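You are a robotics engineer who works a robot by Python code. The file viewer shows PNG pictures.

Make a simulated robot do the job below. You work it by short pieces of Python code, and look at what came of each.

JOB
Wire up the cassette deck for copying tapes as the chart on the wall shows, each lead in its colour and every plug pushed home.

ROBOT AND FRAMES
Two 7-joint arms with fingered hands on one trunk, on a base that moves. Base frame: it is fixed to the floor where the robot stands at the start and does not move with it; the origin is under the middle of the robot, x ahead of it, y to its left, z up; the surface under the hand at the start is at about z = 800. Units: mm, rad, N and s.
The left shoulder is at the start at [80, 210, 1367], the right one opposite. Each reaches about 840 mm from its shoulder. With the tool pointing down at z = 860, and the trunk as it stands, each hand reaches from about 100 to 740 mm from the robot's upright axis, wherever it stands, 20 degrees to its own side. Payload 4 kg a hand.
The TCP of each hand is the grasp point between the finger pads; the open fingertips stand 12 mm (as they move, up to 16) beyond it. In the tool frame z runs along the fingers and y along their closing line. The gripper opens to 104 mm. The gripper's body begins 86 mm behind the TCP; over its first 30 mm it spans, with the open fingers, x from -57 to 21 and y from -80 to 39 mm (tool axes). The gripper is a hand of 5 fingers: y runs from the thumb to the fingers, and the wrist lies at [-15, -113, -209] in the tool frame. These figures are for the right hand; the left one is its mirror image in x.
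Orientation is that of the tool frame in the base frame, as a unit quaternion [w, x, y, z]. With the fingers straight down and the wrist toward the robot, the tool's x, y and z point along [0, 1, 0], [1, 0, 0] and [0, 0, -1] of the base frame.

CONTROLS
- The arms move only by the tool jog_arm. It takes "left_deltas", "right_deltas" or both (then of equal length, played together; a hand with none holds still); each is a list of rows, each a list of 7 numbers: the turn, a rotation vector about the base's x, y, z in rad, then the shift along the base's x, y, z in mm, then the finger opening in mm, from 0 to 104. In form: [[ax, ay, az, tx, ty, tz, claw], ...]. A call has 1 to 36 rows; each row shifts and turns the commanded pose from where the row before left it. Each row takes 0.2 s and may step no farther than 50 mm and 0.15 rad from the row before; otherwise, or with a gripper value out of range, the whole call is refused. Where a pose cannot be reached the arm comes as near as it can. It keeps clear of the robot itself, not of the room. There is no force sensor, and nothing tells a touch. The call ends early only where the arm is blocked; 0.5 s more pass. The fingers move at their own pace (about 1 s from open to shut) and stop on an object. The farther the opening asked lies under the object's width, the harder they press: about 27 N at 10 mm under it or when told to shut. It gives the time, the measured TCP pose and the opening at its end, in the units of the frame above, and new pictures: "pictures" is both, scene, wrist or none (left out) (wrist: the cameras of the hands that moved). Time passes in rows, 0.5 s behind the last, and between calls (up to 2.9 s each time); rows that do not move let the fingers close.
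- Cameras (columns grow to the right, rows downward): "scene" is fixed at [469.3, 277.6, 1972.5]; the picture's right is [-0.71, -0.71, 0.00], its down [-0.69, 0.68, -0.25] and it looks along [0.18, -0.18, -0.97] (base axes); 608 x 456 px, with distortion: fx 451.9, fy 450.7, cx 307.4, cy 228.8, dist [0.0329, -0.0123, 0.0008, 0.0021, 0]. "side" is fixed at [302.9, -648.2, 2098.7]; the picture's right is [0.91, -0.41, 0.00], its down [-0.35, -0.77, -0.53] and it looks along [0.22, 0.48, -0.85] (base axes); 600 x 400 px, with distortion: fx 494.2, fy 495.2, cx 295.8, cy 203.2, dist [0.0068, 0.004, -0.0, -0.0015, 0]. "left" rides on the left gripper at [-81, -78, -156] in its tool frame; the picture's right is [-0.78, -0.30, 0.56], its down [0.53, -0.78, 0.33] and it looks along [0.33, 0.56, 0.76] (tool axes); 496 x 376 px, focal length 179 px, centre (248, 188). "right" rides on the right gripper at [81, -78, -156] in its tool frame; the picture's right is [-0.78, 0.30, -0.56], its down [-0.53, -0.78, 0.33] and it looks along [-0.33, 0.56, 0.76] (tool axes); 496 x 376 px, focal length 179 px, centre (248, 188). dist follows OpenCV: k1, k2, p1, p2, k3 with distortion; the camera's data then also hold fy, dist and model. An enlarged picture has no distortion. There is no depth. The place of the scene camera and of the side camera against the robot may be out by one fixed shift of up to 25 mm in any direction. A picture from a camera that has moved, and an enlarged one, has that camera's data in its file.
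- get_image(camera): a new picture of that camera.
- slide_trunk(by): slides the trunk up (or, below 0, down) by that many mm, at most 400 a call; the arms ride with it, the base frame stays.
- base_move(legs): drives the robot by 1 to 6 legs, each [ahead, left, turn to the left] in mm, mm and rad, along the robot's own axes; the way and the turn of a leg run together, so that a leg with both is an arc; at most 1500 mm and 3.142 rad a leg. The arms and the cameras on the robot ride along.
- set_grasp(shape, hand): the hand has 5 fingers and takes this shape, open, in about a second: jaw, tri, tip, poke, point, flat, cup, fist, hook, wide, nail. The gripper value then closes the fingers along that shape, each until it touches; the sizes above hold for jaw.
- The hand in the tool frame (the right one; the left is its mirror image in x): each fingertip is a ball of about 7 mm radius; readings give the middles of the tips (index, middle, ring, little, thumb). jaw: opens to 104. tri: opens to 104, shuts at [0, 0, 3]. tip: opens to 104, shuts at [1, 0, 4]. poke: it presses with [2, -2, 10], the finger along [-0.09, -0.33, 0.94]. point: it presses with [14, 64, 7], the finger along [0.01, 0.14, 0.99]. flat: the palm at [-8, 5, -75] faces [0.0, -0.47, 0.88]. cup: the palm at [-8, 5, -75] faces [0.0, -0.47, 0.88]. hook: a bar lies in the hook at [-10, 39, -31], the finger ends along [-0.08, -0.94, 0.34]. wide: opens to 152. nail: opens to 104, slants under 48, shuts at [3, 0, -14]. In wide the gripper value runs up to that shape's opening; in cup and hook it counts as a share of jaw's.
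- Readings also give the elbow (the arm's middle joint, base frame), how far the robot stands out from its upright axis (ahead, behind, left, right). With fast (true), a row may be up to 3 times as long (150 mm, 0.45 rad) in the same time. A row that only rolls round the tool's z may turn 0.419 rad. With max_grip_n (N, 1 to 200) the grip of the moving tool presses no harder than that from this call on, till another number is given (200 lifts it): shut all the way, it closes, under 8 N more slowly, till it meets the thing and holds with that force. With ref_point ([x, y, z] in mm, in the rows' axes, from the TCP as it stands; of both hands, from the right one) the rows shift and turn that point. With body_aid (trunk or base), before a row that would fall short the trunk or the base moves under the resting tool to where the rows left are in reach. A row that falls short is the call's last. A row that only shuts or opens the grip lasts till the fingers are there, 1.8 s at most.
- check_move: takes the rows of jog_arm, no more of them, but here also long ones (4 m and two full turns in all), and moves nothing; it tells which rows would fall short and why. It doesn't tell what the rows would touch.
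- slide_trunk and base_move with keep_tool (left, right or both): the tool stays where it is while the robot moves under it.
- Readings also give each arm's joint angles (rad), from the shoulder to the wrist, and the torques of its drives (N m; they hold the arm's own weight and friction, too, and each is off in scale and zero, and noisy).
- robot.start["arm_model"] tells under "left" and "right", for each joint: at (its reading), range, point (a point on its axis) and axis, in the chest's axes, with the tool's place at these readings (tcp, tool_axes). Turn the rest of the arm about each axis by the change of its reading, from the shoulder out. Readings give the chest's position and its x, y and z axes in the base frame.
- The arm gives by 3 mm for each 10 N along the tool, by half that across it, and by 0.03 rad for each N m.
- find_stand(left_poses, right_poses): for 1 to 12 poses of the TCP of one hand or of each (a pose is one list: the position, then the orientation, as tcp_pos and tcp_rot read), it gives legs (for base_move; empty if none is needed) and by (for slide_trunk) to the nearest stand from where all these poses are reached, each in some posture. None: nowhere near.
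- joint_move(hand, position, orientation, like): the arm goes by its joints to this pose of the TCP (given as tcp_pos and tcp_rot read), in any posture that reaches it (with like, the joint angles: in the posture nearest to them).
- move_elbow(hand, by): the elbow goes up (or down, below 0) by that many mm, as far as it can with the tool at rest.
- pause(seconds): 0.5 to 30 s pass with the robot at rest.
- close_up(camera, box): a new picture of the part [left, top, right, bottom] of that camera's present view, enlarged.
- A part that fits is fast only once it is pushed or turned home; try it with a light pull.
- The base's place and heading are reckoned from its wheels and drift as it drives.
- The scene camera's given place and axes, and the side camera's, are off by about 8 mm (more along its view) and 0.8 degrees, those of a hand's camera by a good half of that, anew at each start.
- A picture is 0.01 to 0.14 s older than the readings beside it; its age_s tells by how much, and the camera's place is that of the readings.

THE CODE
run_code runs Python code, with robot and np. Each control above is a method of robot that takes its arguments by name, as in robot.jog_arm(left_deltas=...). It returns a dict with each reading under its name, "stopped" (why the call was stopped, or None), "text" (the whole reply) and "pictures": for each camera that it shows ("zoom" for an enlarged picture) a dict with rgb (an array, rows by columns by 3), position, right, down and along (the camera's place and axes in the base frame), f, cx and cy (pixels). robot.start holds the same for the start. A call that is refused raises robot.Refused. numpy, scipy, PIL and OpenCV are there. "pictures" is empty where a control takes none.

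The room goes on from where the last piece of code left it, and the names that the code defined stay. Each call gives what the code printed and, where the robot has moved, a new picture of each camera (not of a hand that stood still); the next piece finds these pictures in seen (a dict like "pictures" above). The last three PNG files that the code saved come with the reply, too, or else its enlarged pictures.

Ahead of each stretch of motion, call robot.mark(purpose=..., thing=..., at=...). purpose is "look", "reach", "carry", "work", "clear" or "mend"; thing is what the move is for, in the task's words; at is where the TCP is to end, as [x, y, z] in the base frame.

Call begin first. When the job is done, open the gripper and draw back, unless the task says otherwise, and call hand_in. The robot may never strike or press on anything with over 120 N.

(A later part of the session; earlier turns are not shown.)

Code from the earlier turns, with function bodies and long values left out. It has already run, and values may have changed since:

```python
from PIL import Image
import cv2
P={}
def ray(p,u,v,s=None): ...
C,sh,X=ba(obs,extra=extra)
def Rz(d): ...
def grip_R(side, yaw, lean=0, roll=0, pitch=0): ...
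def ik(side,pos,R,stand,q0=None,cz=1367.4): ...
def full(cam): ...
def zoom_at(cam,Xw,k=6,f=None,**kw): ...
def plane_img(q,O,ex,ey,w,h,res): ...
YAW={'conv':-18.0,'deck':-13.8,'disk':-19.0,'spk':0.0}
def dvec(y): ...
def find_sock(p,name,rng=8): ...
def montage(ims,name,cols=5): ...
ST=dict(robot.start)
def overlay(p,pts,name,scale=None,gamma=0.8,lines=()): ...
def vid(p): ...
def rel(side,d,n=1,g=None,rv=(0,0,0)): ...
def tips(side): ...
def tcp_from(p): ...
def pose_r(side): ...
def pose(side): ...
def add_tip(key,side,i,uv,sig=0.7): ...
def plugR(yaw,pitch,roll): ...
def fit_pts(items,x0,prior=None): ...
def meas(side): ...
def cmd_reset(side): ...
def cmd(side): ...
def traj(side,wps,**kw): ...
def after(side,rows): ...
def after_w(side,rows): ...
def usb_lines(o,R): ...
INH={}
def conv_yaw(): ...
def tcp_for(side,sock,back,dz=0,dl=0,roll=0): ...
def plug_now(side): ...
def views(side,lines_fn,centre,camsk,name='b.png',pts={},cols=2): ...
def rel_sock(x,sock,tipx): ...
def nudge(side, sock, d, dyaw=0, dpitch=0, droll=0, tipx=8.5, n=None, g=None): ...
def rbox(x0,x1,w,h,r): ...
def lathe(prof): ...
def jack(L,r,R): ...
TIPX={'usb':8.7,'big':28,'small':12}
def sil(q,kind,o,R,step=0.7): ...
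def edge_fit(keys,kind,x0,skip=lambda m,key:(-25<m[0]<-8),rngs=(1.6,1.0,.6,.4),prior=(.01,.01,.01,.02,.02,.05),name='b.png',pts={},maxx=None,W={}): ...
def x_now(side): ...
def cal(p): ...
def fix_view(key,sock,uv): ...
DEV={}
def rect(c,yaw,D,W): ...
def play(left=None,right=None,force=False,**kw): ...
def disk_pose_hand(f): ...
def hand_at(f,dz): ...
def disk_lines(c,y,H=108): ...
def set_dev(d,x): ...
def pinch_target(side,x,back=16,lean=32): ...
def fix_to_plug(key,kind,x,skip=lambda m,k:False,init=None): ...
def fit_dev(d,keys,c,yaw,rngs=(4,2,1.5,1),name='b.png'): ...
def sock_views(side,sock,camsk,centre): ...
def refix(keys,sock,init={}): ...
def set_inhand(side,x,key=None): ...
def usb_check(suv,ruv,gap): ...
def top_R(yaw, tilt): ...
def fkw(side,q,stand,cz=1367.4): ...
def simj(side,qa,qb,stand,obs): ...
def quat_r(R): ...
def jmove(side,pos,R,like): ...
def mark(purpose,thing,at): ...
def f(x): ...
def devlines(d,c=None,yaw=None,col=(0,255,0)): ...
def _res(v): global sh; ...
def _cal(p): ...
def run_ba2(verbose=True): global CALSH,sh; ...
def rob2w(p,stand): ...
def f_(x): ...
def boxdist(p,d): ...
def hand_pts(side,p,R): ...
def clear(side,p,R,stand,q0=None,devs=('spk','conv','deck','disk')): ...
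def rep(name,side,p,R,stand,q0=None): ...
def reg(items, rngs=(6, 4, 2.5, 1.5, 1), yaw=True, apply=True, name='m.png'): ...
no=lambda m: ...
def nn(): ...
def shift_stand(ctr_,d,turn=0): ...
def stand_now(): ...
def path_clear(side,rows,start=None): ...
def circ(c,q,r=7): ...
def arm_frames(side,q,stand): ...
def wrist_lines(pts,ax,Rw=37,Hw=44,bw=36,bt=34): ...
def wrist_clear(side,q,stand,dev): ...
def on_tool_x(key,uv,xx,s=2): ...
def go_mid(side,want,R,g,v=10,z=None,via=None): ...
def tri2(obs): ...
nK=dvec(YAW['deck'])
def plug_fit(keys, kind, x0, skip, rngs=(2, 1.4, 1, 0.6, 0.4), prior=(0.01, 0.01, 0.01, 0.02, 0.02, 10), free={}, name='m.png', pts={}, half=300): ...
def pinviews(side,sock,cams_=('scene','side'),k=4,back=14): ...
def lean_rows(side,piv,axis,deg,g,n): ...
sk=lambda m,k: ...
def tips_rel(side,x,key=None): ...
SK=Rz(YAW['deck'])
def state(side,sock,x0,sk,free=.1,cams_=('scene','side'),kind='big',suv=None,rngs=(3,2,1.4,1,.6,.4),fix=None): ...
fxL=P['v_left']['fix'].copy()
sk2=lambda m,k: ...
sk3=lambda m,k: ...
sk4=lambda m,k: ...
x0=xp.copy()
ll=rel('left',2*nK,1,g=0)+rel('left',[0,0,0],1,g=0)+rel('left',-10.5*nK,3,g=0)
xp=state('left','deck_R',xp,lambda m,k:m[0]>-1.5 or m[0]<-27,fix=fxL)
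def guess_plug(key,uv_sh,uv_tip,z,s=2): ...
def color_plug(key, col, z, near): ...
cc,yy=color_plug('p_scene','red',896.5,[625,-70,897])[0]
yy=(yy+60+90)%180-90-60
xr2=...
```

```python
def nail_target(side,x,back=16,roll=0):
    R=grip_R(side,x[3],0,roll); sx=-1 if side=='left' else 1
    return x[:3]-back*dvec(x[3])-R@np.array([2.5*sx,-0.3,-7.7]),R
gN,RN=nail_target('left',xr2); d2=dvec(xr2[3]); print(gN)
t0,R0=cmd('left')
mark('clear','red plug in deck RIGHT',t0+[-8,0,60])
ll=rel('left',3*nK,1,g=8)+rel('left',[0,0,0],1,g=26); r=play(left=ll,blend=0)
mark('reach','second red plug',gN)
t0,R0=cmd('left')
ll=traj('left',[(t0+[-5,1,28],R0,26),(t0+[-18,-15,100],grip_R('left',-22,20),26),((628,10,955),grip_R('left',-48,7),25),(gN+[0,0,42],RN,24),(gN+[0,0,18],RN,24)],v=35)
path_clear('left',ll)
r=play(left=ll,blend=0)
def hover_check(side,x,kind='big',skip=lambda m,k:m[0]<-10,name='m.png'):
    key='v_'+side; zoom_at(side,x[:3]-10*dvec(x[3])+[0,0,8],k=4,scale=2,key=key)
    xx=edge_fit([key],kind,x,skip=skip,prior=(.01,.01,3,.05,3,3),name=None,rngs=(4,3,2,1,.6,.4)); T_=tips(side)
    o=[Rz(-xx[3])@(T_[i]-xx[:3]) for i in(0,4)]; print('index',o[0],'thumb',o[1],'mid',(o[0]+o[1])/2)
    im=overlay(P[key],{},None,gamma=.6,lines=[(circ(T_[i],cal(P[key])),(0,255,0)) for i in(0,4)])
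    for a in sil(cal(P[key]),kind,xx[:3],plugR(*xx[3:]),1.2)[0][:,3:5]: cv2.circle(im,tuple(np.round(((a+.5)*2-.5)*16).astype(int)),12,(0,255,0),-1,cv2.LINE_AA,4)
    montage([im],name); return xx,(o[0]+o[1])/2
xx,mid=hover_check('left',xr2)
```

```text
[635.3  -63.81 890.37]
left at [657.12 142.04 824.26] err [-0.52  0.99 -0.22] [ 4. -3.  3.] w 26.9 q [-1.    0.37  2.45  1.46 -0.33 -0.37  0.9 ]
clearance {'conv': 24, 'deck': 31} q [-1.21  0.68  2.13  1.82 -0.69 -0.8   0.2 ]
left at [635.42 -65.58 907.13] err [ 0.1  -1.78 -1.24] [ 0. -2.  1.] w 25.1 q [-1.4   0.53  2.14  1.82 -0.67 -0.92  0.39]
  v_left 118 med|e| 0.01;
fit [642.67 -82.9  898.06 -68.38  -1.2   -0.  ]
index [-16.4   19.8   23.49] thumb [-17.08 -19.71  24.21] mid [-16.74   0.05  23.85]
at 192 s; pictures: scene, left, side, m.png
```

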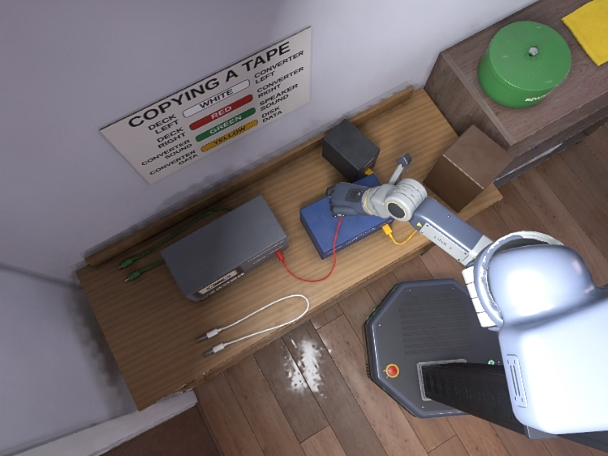

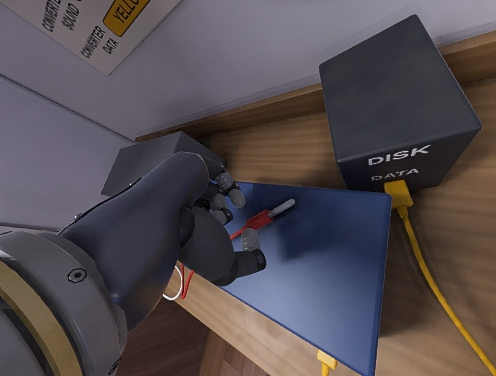

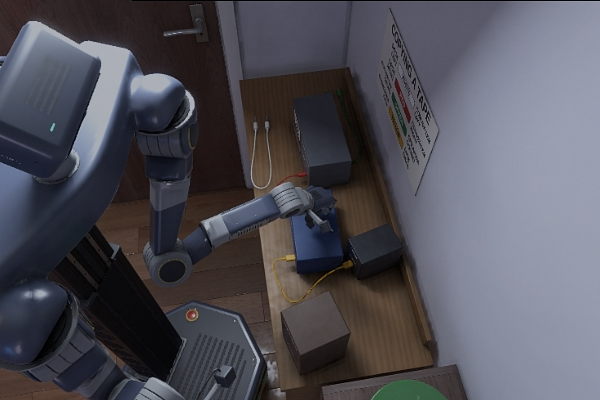

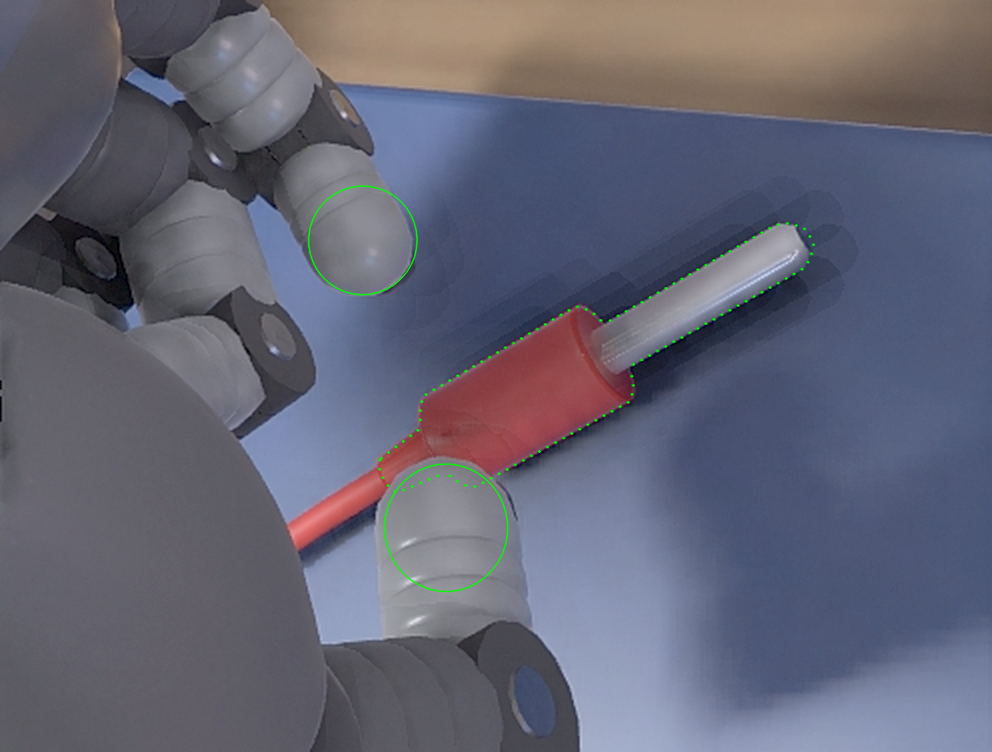

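```python
def nail_pick(side,x,mid,g,back=16.5,h=5.0,press=1.5):
    d=Rz(x[3])@(np.array([-back,-0.3 if side=='left' else 0.3,h-press])-mid); t0,R0=cmd(side)
    rows=traj(side,[(t0+d*[1,1,.55],R0,g),(t0+d,R0,g)],v=9)
    r=play(**{side:rows},blend=0); e=pose(side)[0][2]-cmd(side)[0][2]; print('stands above its aim by %.1f'%e)
    return e
e0=pose('left')[0][2]-cmd('left')[0][2]
e=nail_pick('left',xx,mid,23); print(e0,e)
```

```text
left at [634.76 -64.25 888.84] err [-0.3  -0.09  0.82] [-1. -3.  3.] w 22.9 q [-1.4   0.53  2.17  1.77 -0.67 -0.85  0.41]
stands above its aim by 0.4
-1.2110808582184518 0.36205506930843967
at 193 s; pictures: scene, left, side
```

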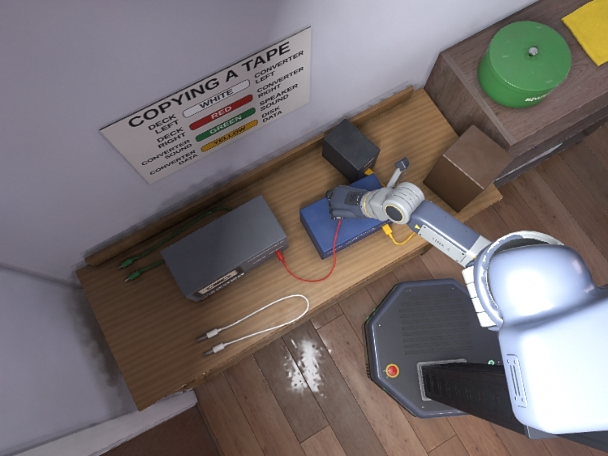

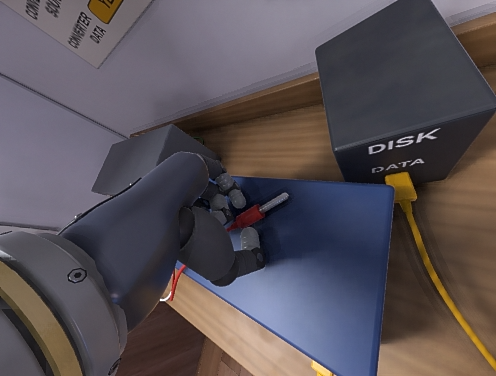

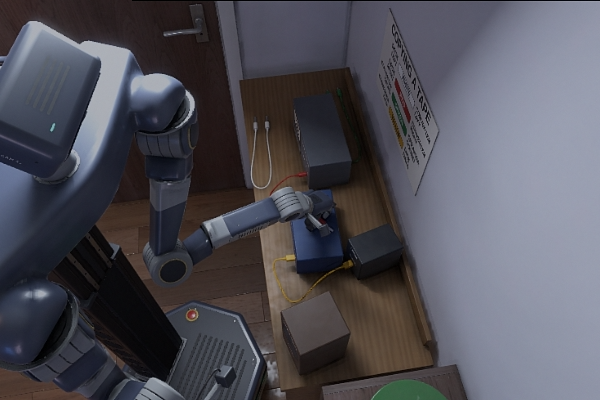

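```python
mark('carry','second red plug to converter RIGHT',X['conv_R']-50*dvec(YAW['conv']))
r=play(left=rel('left',[0,0,0],1,g=0)+rel('left',[0,0,24],3,g=0),blend=0,max_grip_n=5)
def inhand(side,kind='big',name='m.png',back=16.5):
    t_,R_=pose(side); sx=-1 if side=='left' else 1; T_=tips(side); mid=(T_[0]+T_[4])/2
    ix=R_[:,0]*sx; o=mid+back*ix+5.5*R_[:,2]; yaw=np.degrees(np.arctan2(ix[1],ix[0])); pit=np.degrees(np.arcsin(ix[2]))
    key='v_'+side; zoom_at(side,o,k=4,scale=2,key=key)
    x=edge_fit([key],kind,np.r_[o,yaw,pit,0],skip=lambda m,k:m[0]<-27 or -23<m[0]<-8,prior=(.01,.01,.05,.02,.05,3),name=name,rngs=(3,2,1,.6,.4)); tips_rel(side,x)
    INH[side]=(R_.T@(x[:3]-t_),R_.T@plugR(x[3],x[4],0)); print('in hand',INH[side][0],'w',ST[side+'_gripper_width']); return x
xg=inhand('left')
nC=dvec(YAW['conv']); SC_=Rz(YAW['conv'])
# which rolls let the fixed cameras see the pin's tip
def seen(side,t,R,pt,cam):
    q_,e_,el,wr=ik(side,t,R,stand_now(),q0=np.array(ST[side+'_joint angles'])); c=cal(P['p_'+cam])['position']; d=(c-pt)/np.linalg.norm(c-pt)
    H=hand_pts(side,t,R)+[(wr,42)]+[(wr+(el-wr)*s,36) for s in np.linspace(.1,1,10)]
    return min(np.linalg.norm(np.cross(h-pt,d))-r for h,r in H)
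for roll in(-25,-15,0,15,25):
    tt,Rt=tcp_for('left','conv_R',33,roll=roll); pt=X['conv_R']-6*nC
    print(roll,'scene %.0f side %.0f'%(seen('left',tt,Rt,pt,'scene'),seen('left',tt,Rt,pt,'side')),clear('left',tt,Rt,stand_now(),np.array(ST['left_joint angles'])))
```

```text
left at [634.3  -63.5  912.62] err [-0.76  0.67  0.6 ] [-1. -3.  4.] w 8.0 q [-1.4   0.53  2.14  1.84 -0.67 -0.93  0.39]
  v_left 126 med|e| 0.02;
fit [641.22 -82.63 922.32 -65.96  -0.28  -0.  ]
index [-16.44  11.5    2.77] thumb [-18.06 -12.36   5.22] mid [-17.25  -0.43   4.  ]
in hand [-20.25  -1.42  -9.73] w 8.0
-25 scene 11 side 33 (array([-0.7 ,  0.71,  2.37,  1.75, -0.56, -1.03,  0.35]), np.float64(0.11058253413938637), {'spk': np.float64(155.5387964706245), 'conv': np.float64(38.96980605032016), 'deck': np.float64(111.90670607477537), 'disk': np.float64(178.65082432820566)})
-15 scene 14 side 27 (array([-0.89,  0.74,  2.44,  1.76, -0.7 , -0.84,  0.57]), np.float64(0.13718613834881993), {'spk': np.float64(165.39144208643634), 'conv': np.float64(38.08614399011131), 'deck': np.float64(115.86941623962971), 'disk': np.float64(159.22116889995576)})
0 scene 17 side -2 (array([-1.18,  0.74,  2.48,  1.69, -1.15, -0.71,  1.17]), np.float64(0.15603667143297897), {'spk': np.float64(164.37097922775018), 'conv': np.float64(37.47932774408202), 'deck': np.float64(124.41723774527202), 'disk': np.float64(131.77316729021464)})
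15 scene 14 side 24 (array([-1.36,  0.7 ,  2.46,  1.53, -1.65, -0.82,  1.76]), np.float64(0.15333216808350014), {'spk': np.float64(139.05397124148934), 'conv': np.float64(35.47369837576777), 'deck': np.float64(129.68280997063326), 'disk': np.float64(109.54891129693641)})
25 scene 20 side 25 (array([-1.43,  0.64,  2.42,  1.38, -1.87, -1.  ,  2.03]), np.float64(0.15077665179249655), {'spk': np.float64(117.82910918649776), 'conv': np.float64(24.60828332972875), 'deck': np.float64(133.96782675555616), 'disk': np.float64(99.95557278193589)})
at 195 s; pictures: scene, left, side, m.png
```

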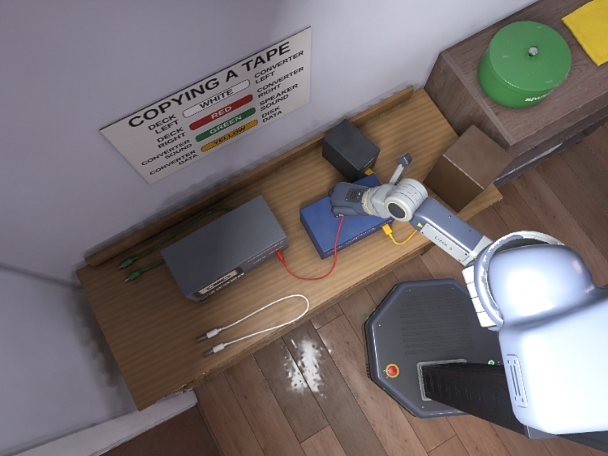

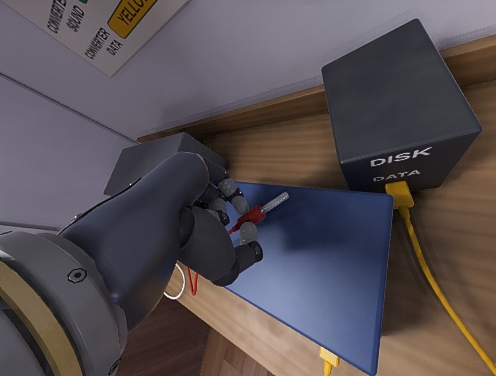

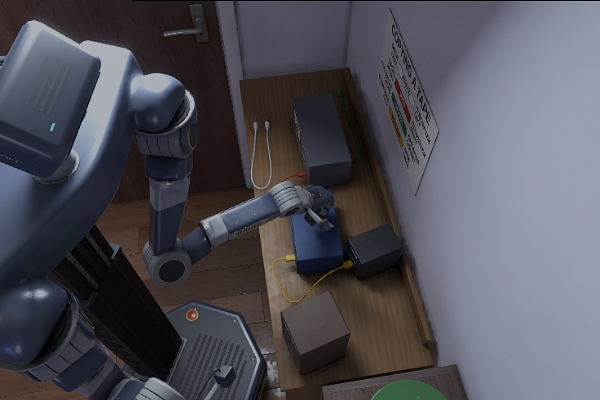

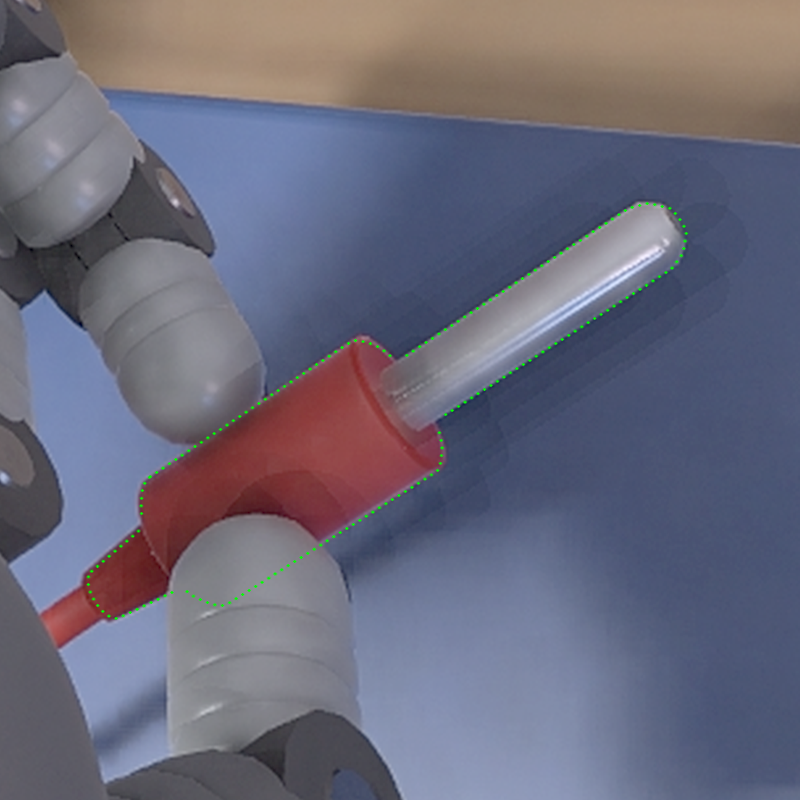

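```python
def sight(side,t,R,pt,cam):
    q_,e_,el,wr=ik(side,t,R,stand_now(),q0=np.array(ST[side+'_joint angles'])); c=cal(P['p_'+cam])['position']; d=(c-pt)/np.linalg.norm(c-pt)
    H=hand_pts(side,t,R)+[(wr,42)]+[(wr+(el-wr)*s,36) for s in np.linspace(.1,1,10)]
    return min(np.linalg.norm(np.cross(h-pt,d))-r for h,r in H)
INH['left']=(np.array([-19.6,-0.9,-8.3]),INH['left'][1])
tt,Rt=tcp_for('left','conv_R',40,roll=-12); print(tt)
ll=traj('left',[((590,-18,930),grip_R('left',-52,0,-4),0),((525,38,915),grip_R('left',-27,0,-10),0),(tt-12*nC+[0,0,40],Rt,0),(tt-3*nC+[0,0,6],Rt,0),(tt,Rt,0)],v=25)
path_clear('left',ll)
r=play(left=ll,blend=0)
pinviews('left','conv_R')
for cam in('scene','side'):
    print(cam,[ (s,)+tuple(np.round(v,2) for v in find_sock(P['v_'+cam],s,5)[1:3]) for s in('conv_R','conv_L')])
sk=lambda m,k:{'v_left':m[0]<-27 or -23<m[0]<-8 or m[0]>20,'v_scene':m[0]<20,'v_side':m[0]<14}[k]
xp=plug_fit(['v_left','v_scene','v_side'],'big',x_now('left'),sk,rngs=(4,3,2,1.4,1,.6,.4),free={'v_left':.1},pts={'R':X['conv_R']}); e=rel_sock(xp,'conv_R',30)
```

```text
[524.06  46.16 832.26]
clearance {'conv': 31} q [-0.95  0.77  2.48  1.77 -0.75 -0.78  0.63]
left at [523.65  45.62 832.8 ] err [-0.41 -0.54  0.54] [-2. -3. -4.] w 7.9 q [-1.15  0.68  2.5   1.78 -0.72 -0.89  0.78]
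scene [('conv_R', np.float64(0.25), array([ 3.3, -0.4])), ('conv_L', np.float64(0.23), array([ 0.8, -0. ]))]
side [('conv_R', np.float64(0.26), array([-5. , -3.5])), ('conv_L', np.float64(0.21), array([ 5., -5.]))]
v_left fix [-1.78  1.05 -0.08]
  v_left 134 med|e| 0.03;  v_scene 47 med|e| 0.05;  v_side 73 med|e| 0.02;
fit [541.29  41.09 841.34 -17.23  -3.23 -12.07]
tip vs socket (along,left,up) [-11.6    0.09  -1.18] yaw err 0.1 pitch -3.2 roll -12.1
at 198 s; pictures: scene, left, side, m.png
```

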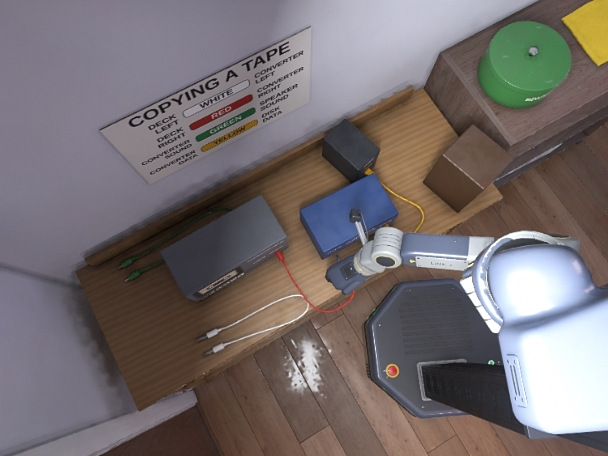

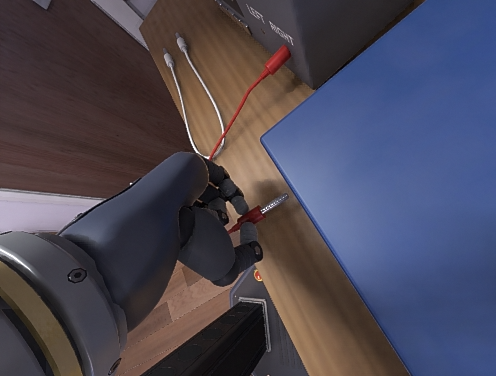

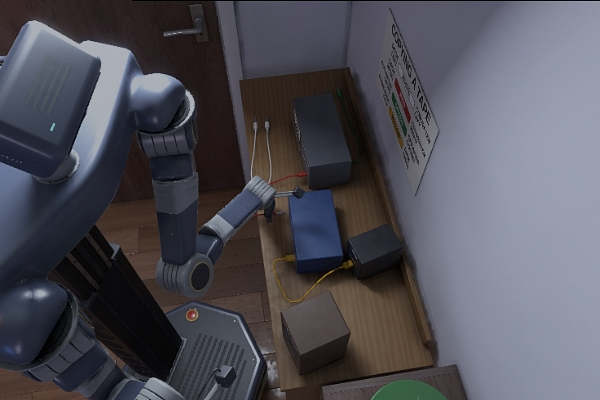

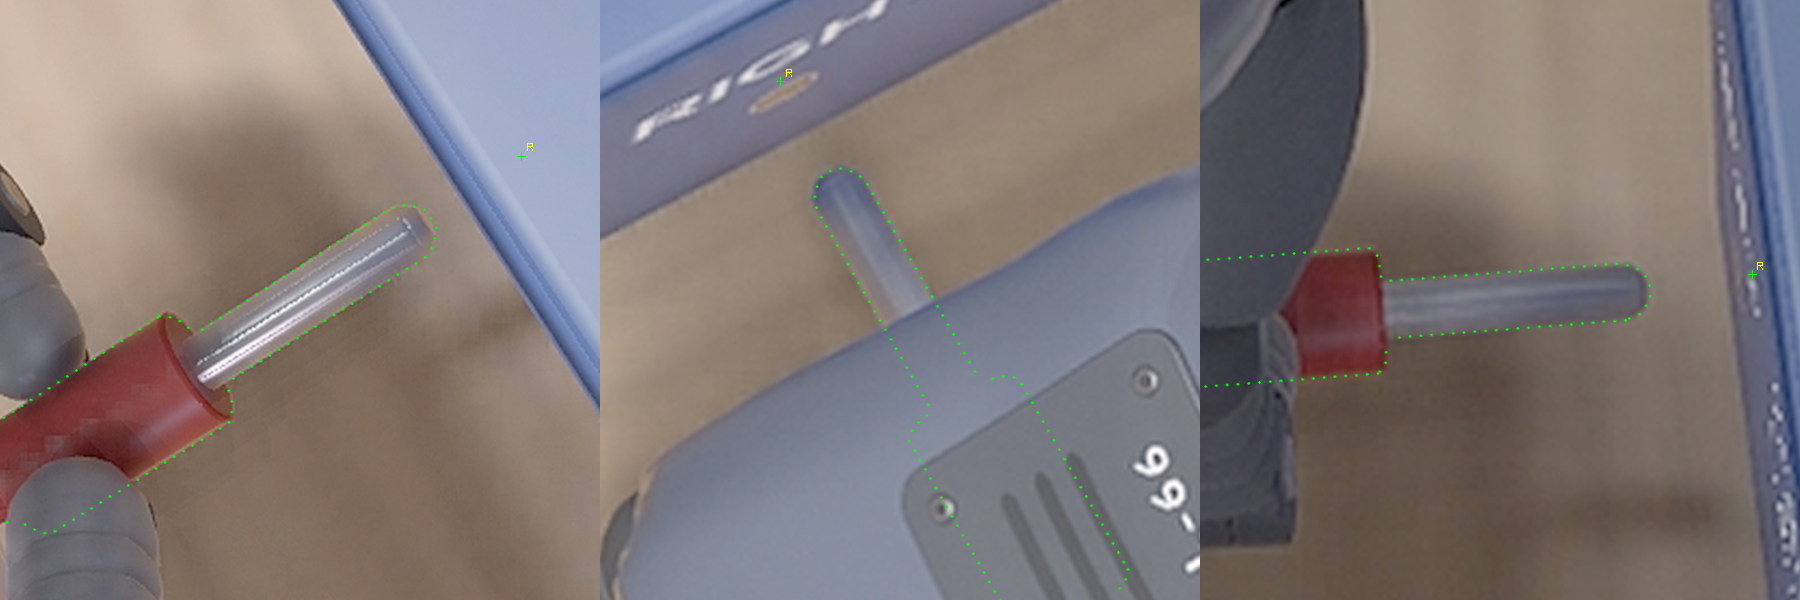

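```python
def sock_blob(key,sock,rad=7,show=None):
    q=cal(P[key]); n=dvec(YAW[sock.split('_')[0]]); l=np.array([-n[1],n[0],0]); res=.1
    im,xs_,ys_=plane_img(q,X[sock],-l,-n,rad+3,3.0,res)      # seen on the level plane through the socket
    g=im[...,0].astype(float)-im[...,2]; bg=np.median(g); w=np.clip(g-bg-.35*(g.max()-bg),0,None)
    u=(w.sum(0)*xs_).sum()/w.sum(); v=(w.sum(1)*ys_).sum()/w.sum()
    vis=np.clip(255*(im/255.)**.6,0,255).astype(np.uint8); cv2.drawMarker(vis,(int((u-xs_[0])/res),int((v-ys_[0])/res)),(0,255,0),0,8,1)
    if show is not None: show.append(cv2.resize(vis,None,fx=2,fy=2))
    return X[sock]-u*l-v*n
zoom_at('scene',X['conv_L'],k=6,scale=2,key='s_scene'); sh_=[]; got={}
for s in('conv_R','conv_L','conv_S'):
    got[s]=sock_blob('s_scene',s,show=sh_); print(s,got[s],Rz(-YAW['conv'])@(got[s]-X[s]))
zoom_at('scene',X['deck_L'],k=6,scale=2,key='s_scene2'); g_=sock_blob('s_scene2','deck_L',show=sh_); print('deck_L',Rz(-YAW['deck'])@(g_-X['deck_L']))
sh_.append(overlay(P['s_scene'],{k:X[k] for k in got},None,gamma=.6,scale=1.2)); montage(sh_,'m.png',5)
```

```text
conv_R [579.81  29.33 840.82] [-1.28  0.3   0.  ]
conv_L [564.91 -18.48 840.8 ] [-1.23  0.33  0.  ]
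conv_S [549.94 -67.88 840.82] [-0.73 -1.17  0.  ]
deck_L [ 0.02 -0.06  0.  ]
at 198 s; pictures: none, as the robot has not moved
```

```python
dC=SC_@np.array([-1.25,0.3,0]); DEV['conv']['c']=DEV['conv']['c']+dC
for k in DEV['conv']['loc']: X[k]=X[k]+dC
e=rel_sock(xp,'conv_R',30); set_inhand('left',xp,'v_left'); fxL=P['v_left']['fix'].copy()
mark('work','red plug into converter RIGHT',X['conv_R']-17*nC+[0,0,-8])
def approach(side,sock,xp,gap,kind='big',n=3):
    tx=TIPX[kind]; y=YAW[sock.split('_')[0]]; e=Rz(-y)@(xp[:3]+plugR(*xp[3:])[:,0]*tx-X[sock])
    r=play(**{side:nudge(side,sock,[-gap-e[0],-e[1],-e[2]],dyaw=(y-xp[3])*.8,dpitch=-xp[4]*.8,tipx=tx,n=n)},blend=0)
    x0=np.r_[0,0,0,xp[3]+(y-xp[3])*.8,xp[4]*.2,xp[5]]; x0[:3]=X[sock]-gap*dvec(y)-plugR(*x0[3:])[:,0]*tx; return x0
x0=approach('left','conv_R',xp,3)
pinviews('left','conv_R'); P['v_left']['fix']=x0[:3]-x_now('left')[:3]
sk=lambda m,k:{'v_left':m[0]<-27 or -23<m[0]<-8 or m[0]>14,'v_scene':m[0]<20,'v_side':m[0]<-6}[k]
xp=plug_fit(['v_left','v_scene','v_side'],'big',x0,sk,rngs=(2.5,1.6,1,.6,.4),free={'v_left':.05},pts={'R':X['conv_R']}); e=rel_sock(xp,'conv_R',30)
```

```text
tip vs socket (along,left,up) [-10.35  -0.21  -1.18] yaw err 0.1 pitch -3.2 roll -12.1
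left at [532.89  43.23 831.83] err [ 1.36 -0.94  0.64] [ 3. -2. -2.] w 7.9 q [-1.17  0.67  2.51  1.77 -0.68 -0.86  0.79]
v_left fix [-1.77  0.48  0.55]
  v_left 109 med|e| 0.04;  v_scene 48 med|e| 0.04;  v_side 161 med|e| 0.03;
fit [549.61  38.71 841.55 -17.25  -0.95 -12.07]
tip vs socket (along,left,up) [-1.65 -0.01  0.23] yaw err 0.1 pitch -1.0 roll -12.1
at 199 s; pictures: scene, left, side, m.png
```

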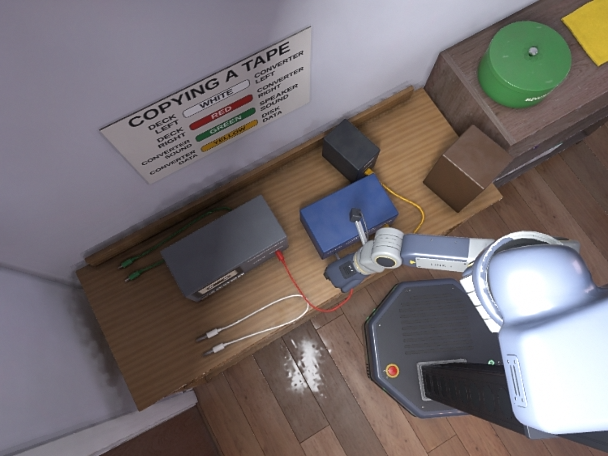

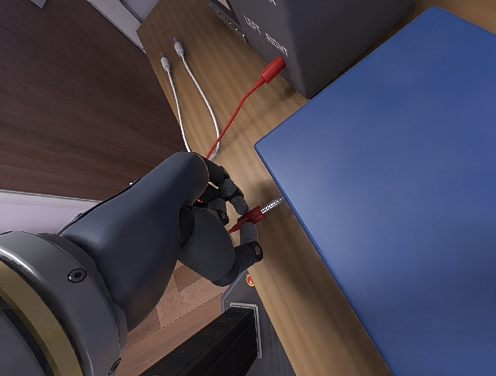

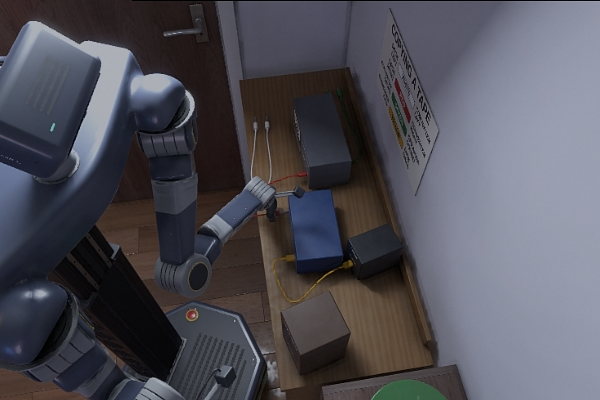

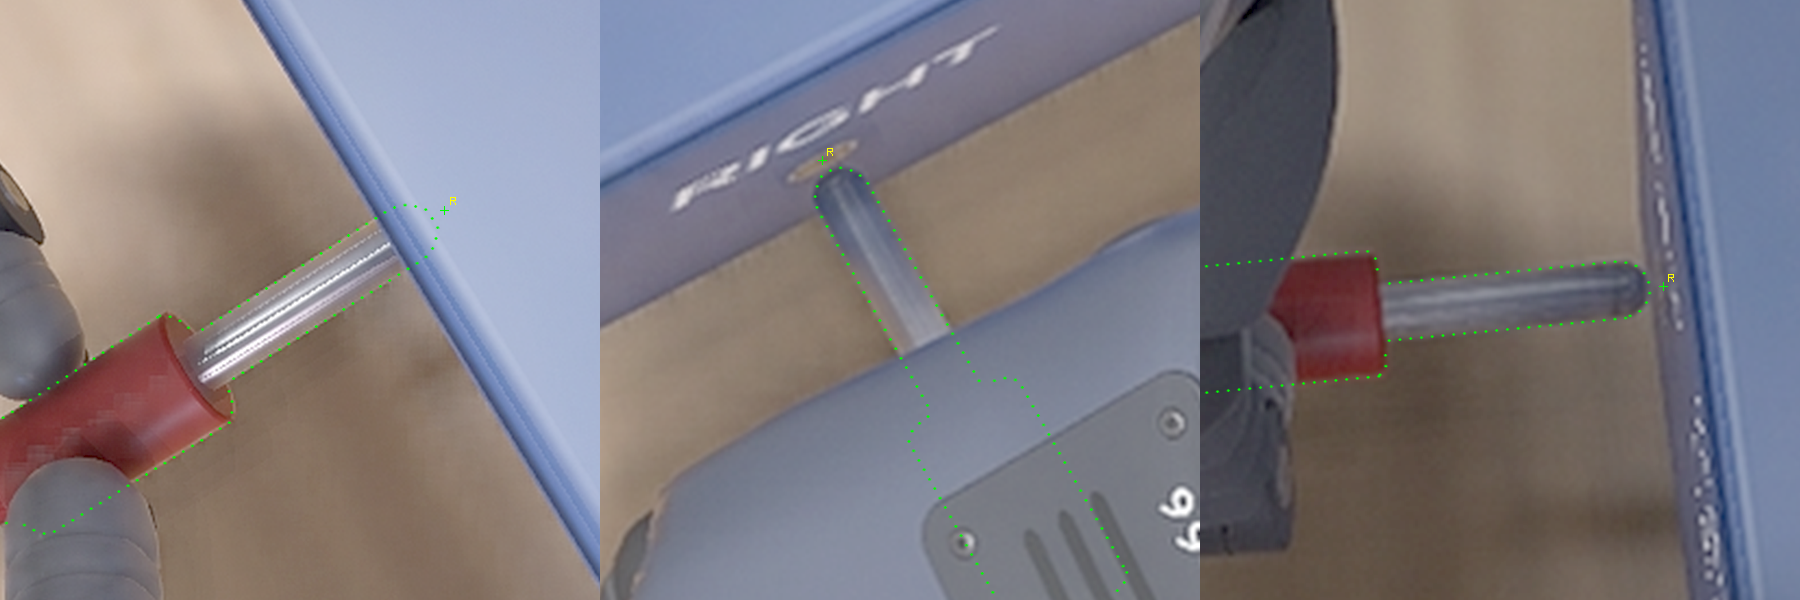

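```python
def arm_spheres(side,t,R,q0):
    q_,e_,el,wr=ik(side,t,R,stand_now(),q0=q0); return hand_pts(side,t,R)+[(wr,45)]+[(wr+(el-wr)*s,38) for s in np.linspace(.1,1,10)],q_,e_
def gap(A,B): return min(np.linalg.norm(a-b)-ra-rb for a,ra in A for b,rb in B)
tL,RL=pose('left'); qL=np.array(ST['left_joint angles'])
AL=arm_spheres('left',tL,RL,qL)[0]+arm_spheres('left',tL+18*nC,RL,qL)[0]
pp=np.r_[DEV['conv']['c'][:2],0]+SC_@np.array([20,-25,902]); print(pp); res=[]
for yaw in(60,75,90,105,120,135):
    for lean in(8,20):
        for roll in(0,-15,-25):
            R_=grip_R('right',yaw,lean,roll); A,q_,e_=arm_spheres('right',pp,R_,np.array(ST['right_joint angles']))
            dv=min(min(boxdist(h,d)-r_ for h,r_ in A[2:]) for d in('spk','disk')); res.append((min(gap(A,AL),dv),yaw,lean,roll,round(e_,1),round(gap(A,AL)),round(dv),q_.round(1)))
for r_ in sorted(res,key=lambda a:-a[0])[:10]: print(r_[1:])
```

```text
[630.63 -91.41 902.  ]
(120, 8, -25, np.float64(0.0), 20, 33, array([-0.8,  0.6, -0.4,  0.6,  1.3, -0.4, -1.1]))
(105, 20, -25, np.float64(0.0), 14, 25, array([-0.8,  0.6, -0.3,  0.6,  1.3, -0.3, -0.9]))
(105, 20, -15, np.float64(0.0), 9, 20, array([-0.8,  0.7, -0.4,  0.6,  0.9, -0.4, -0.3]))
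(120, 8, -15, np.float64(0.0), 7, 31, array([-0.8,  0.7, -0.4,  0.6,  0.9, -0.5, -0.6]))
(120, 20, -25, np.float64(0.1), 0, 7, array([-0.9,  0.8,  0.2,  0.4,  1.2, -0.7, -1.4]))
(135, 20, 0, np.float64(24.6), -1, 28, array([-0.9,  1.1,  0.2,  0. ,  0.7, -0.8, -1. ]))
(105, 8, -25, np.float64(0.0), -4, 38, array([-0.8,  0.6, -0.6,  0.7,  0. , -0.2,  0.5]))
(135, 20, -25, np.float64(14.2), -4, 4, array([-0.8,  1. ,  0.5,  0. ,  0.9, -0.8, -1.6]))
(135, 20, -15, np.float64(14.3), -4, 26, array([-0.8,  1. ,  0.4,  0. ,  0.8, -0.8, -1.4]))
(135, 8, -25, np.float64(0.1), -5, 17, array([-0.9,  0.8,  0.1,  0.3,  1.2, -0.7, -1.6]))
at 199 s; pictures: none, as the robot has not moved
```

```python
RLp=grip_R('left',YAW['conv'],0,-32); AL=[]
for gp_ in(18,0):
    tLp=X['conv_R']-(gp_+34)*nC-RLp@np.array([-2.5,-0.5,-14.5]); A,q_,e_=arm_spheres('left',tLp,RLp,qL); AL+=A; print(q_,e_,A[-1][0],clear('left',tLp,RLp,stand_now(),qL)[2])
res=[]
for off in([20,-25],[10,-45]):
  pp=np.r_[DEV['conv']['c'][:2],0]+SC_@np.array([*off,902])
  for yaw in(45,60,75,90,105,120):
    for lean in(8,20):
        for roll in(0,-15,-25):
            R_=grip_R('right',yaw,lean,roll); A,q_,e_=arm_spheres('right',pp,R_,np.array(ST['right_joint angles']))
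            dv=min(min(boxdist(h,d)-r_ for h,r_ in A[2:]) for d in('spk','disk')); res.append((min(gap(A,AL),dv+15),off,yaw,lean,roll,round(e_,1),round(gap(A,AL)),round(dv),q_.round(1)))
for r_ in sorted([r_ for r_ in res if r_[5]<1],key=lambda a:-a[0])[:14]: print(r_[1:])
```

```text
[-0.59  0.66  2.31  1.71 -0.53 -1.18  0.31] 0.08940415134075162 [ 358.38 -188.02 1139.65] {'spk': np.float64(148.02545780948734), 'conv': np.float64(40.52301948729731), 'deck': np.float64(101.04379733983676), 'disk': np.float64(188.6988810816449)}
[-0.62  0.61  2.23  1.67 -0.53 -1.22  0.42] 0.0701346530595375 [ 347.11 -176.   1128.48] {'spk': np.float64(150.60304095687542), 'conv': np.float64(23.082449419579802), 'deck': np.float64(95.4773505227459), 'disk': np.float64(179.09210693169348)}
([10, -45], 120, 8, -25, np.float64(0.0), 39, 28, array([-0.6,  0.6, -0.6,  0.7,  1.3, -0.4, -1. ]))
([10, -45], 105, 20, -25, np.float64(0.0), 33, 22, array([-0.7,  0.5, -0.5,  0.8,  1.3, -0.3, -0.8]))
([10, -45], 120, 20, -15, np.float64(0.0), 32, 21, array([-0.8,  0.7, -0.2,  0.5,  1.1, -0.7, -0.9]))
([20, -25], 105, 20, -25, np.float64(0.0), 29, 25, array([-0.8,  0.6, -0.3,  0.6,  1.3, -0.3, -0.9]))
([20, -25], 120, 8, -25, np.float64(0.0), 25, 33, array([-0.8,  0.6, -0.4,  0.6,  1.3, -0.4, -1.1]))
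([10, -45], 105, 20, -15, np.float64(0.0), 25, 30, array([-0.7,  0.6, -0.5,  0.8,  0.9, -0.4, -0.3]))
([10, -45], 120, 8, -15, np.float64(0.0), 21, 34, array([-0.7,  0.7, -0.5,  0.7,  0.9, -0.5, -0.5]))
([10, -45], 105, 8, -25, np.float64(0.0), 21, 44, array([-0.7,  0.5, -0.7,  0.9,  0.1, -0.2,  0.4]))
([20, -25], 120, 20, -25, np.float64(0.1), 18, 7, array([-0.9,  0.8,  0.2,  0.4,  1.2, -0.7, -1.4]))
([10, -45], 90, 20, -25, np.float64(0.0), 15, 43, array([-0.8,  0.5, -0.4,  0.9, -0.3, -0.2,  0.8]))
([20, -25], 105, 20, -15, np.float64(0.0), 13, 20, array([-0.8,  0.7, -0.4,  0.6,  0.9, -0.4, -0.3]))
([10, -45], 120, 20, -25, np.float64(0.0), 48, -3, array([-0.7,  0.7, -0.2,  0.5,  1.5, -0.6, -1.3]))
([20, -25], 90, 20, -25, np.float64(0.0), 11, 35, array([-0.9,  0.5, -0.3,  0.7, -0.4, -0.2,  0.9]))
([10, -45], 120, 8, 0, np.float64(0.0), 11, 26, array([-0.7,  0.9, -0.7,  0.5,  0.9, -0.7, -0.3]))
at 199 s; pictures: none, as the robot has not moved
```

```python
fxL=P['v_left']['fix'].copy()
r=play(left=rel('left',SC_@np.array([14,0,-0.1]),4,g=0),blend=0)
x0=xp.copy(); x0[:3]+=14*nC
sk=lambda m,k:m[0]>15 or {'v_left':m[0]<-27 or -23<m[0]<-8 or m[0]>2,'v_scene':m[0]<12,'v_side':m[0]<-6}[k]
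xp=state('left','conv_R',x0,sk,fix=fxL,cams_=('side',),free=.3)
```

```text
left at [543.57  39.78 831.83] err [-1.33 -0.18  0.74] [ 3. -2.  0.] w 7.7 q [-1.14  0.65  2.46  1.75 -0.71 -0.87  0.82]
v_left fix [ 5.72 11.18  0.59]
  v_left 51 med|e| 0.06;  v_side 76 med|e| 0.01;
fit [559.75  65.09 793.87 -22.99  -2.06 -12.07]
tip vs socket (along,left,up) [-29.85  28.13 -46.95] yaw err -5.6 pitch -2.1 roll -12.1
index [-3.23 -4.18 48.59] thumb [ -4.86 -26.78  55.37] mid [ -4.05 -15.48  51.98]
lag [ 0.55 -0.14 -0.27] w 7.7
at 200 s; pictures: scene, left, side, m.png
```

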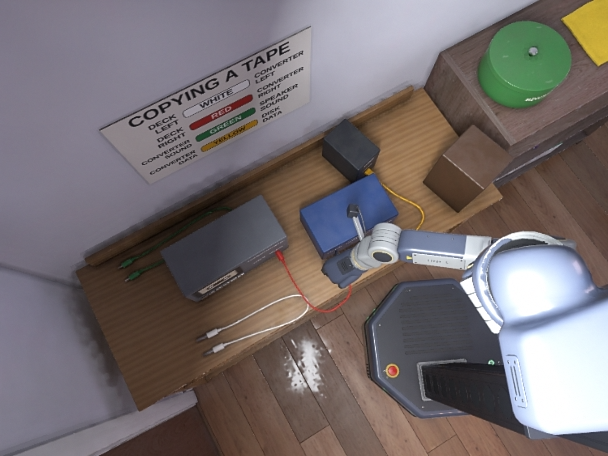

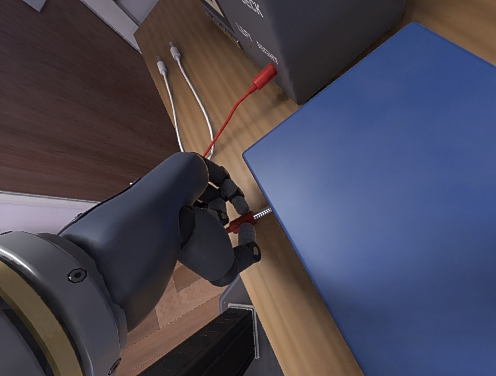

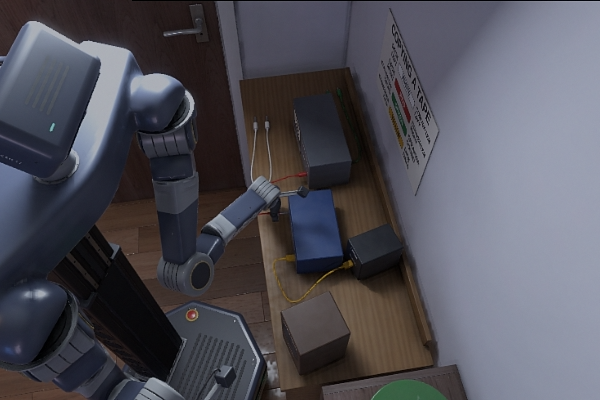

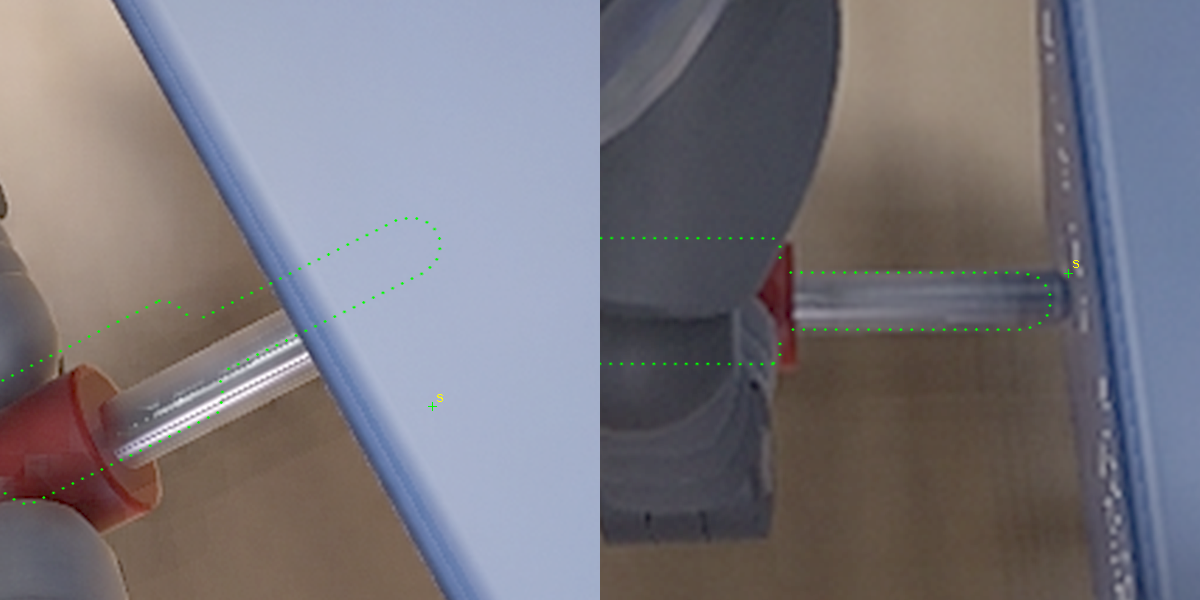

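```python
pinviews('left','conv_R',back=16); P['v_left']['fix']=fxL.copy()
x0=np.r_[X['conv_R']-30.5*nC+SC_@np.array([0,0,0.]),YAW['conv']-4.5,-1,0]
sk=lambda m,k:{'v_left':m[0]<-27 or -14<m[0]<-2 or m[0]>18,'v_scene':m[0]<24,'v_side':m[0]<-2 or m[0]>27}[k]
xp=plug_fit(['v_left','v_scene','v_side'],'big',x0,sk,rngs=(4,3,2,1.4,1,.6,.4),free={'v_left':.3},pts={'R':X['conv_R']},name='a.png'); e=rel_sock(xp,'conv_R',30); tips_rel('left',xp,'v_left')
zoom_at('right',X['conv_R'],k=6,scale=2,key='v_right'); print(cal(full('right'))['position'])
montage([np.array(Image.open('a.png')),overlay(P['v_scene'],{},None,gamma=.6,scale=2)],'m.png',1)
```

```text
v_left fix [-2.51  0.61  0.69]
  v_left 131 med|e| 0.04;  v_scene 33 med|e| 0.07;  v_side 125 med|e| 0.02;
fit [551.35  37.35 841.92 -21.84  -1.89  -0.  ]
tip vs socket (along,left,up) [ 0.31 -3.19  0.11] yaw err -4.5 pitch -1.9 roll -0.0
index [-7.81 11.85  0.47] thumb [ -9.88 -10.71   7.23] mid [-8.84  0.57  3.85]
[ 266.14 -476.74 1295.36]
at 200 s; pictures: a.png, m.png
```

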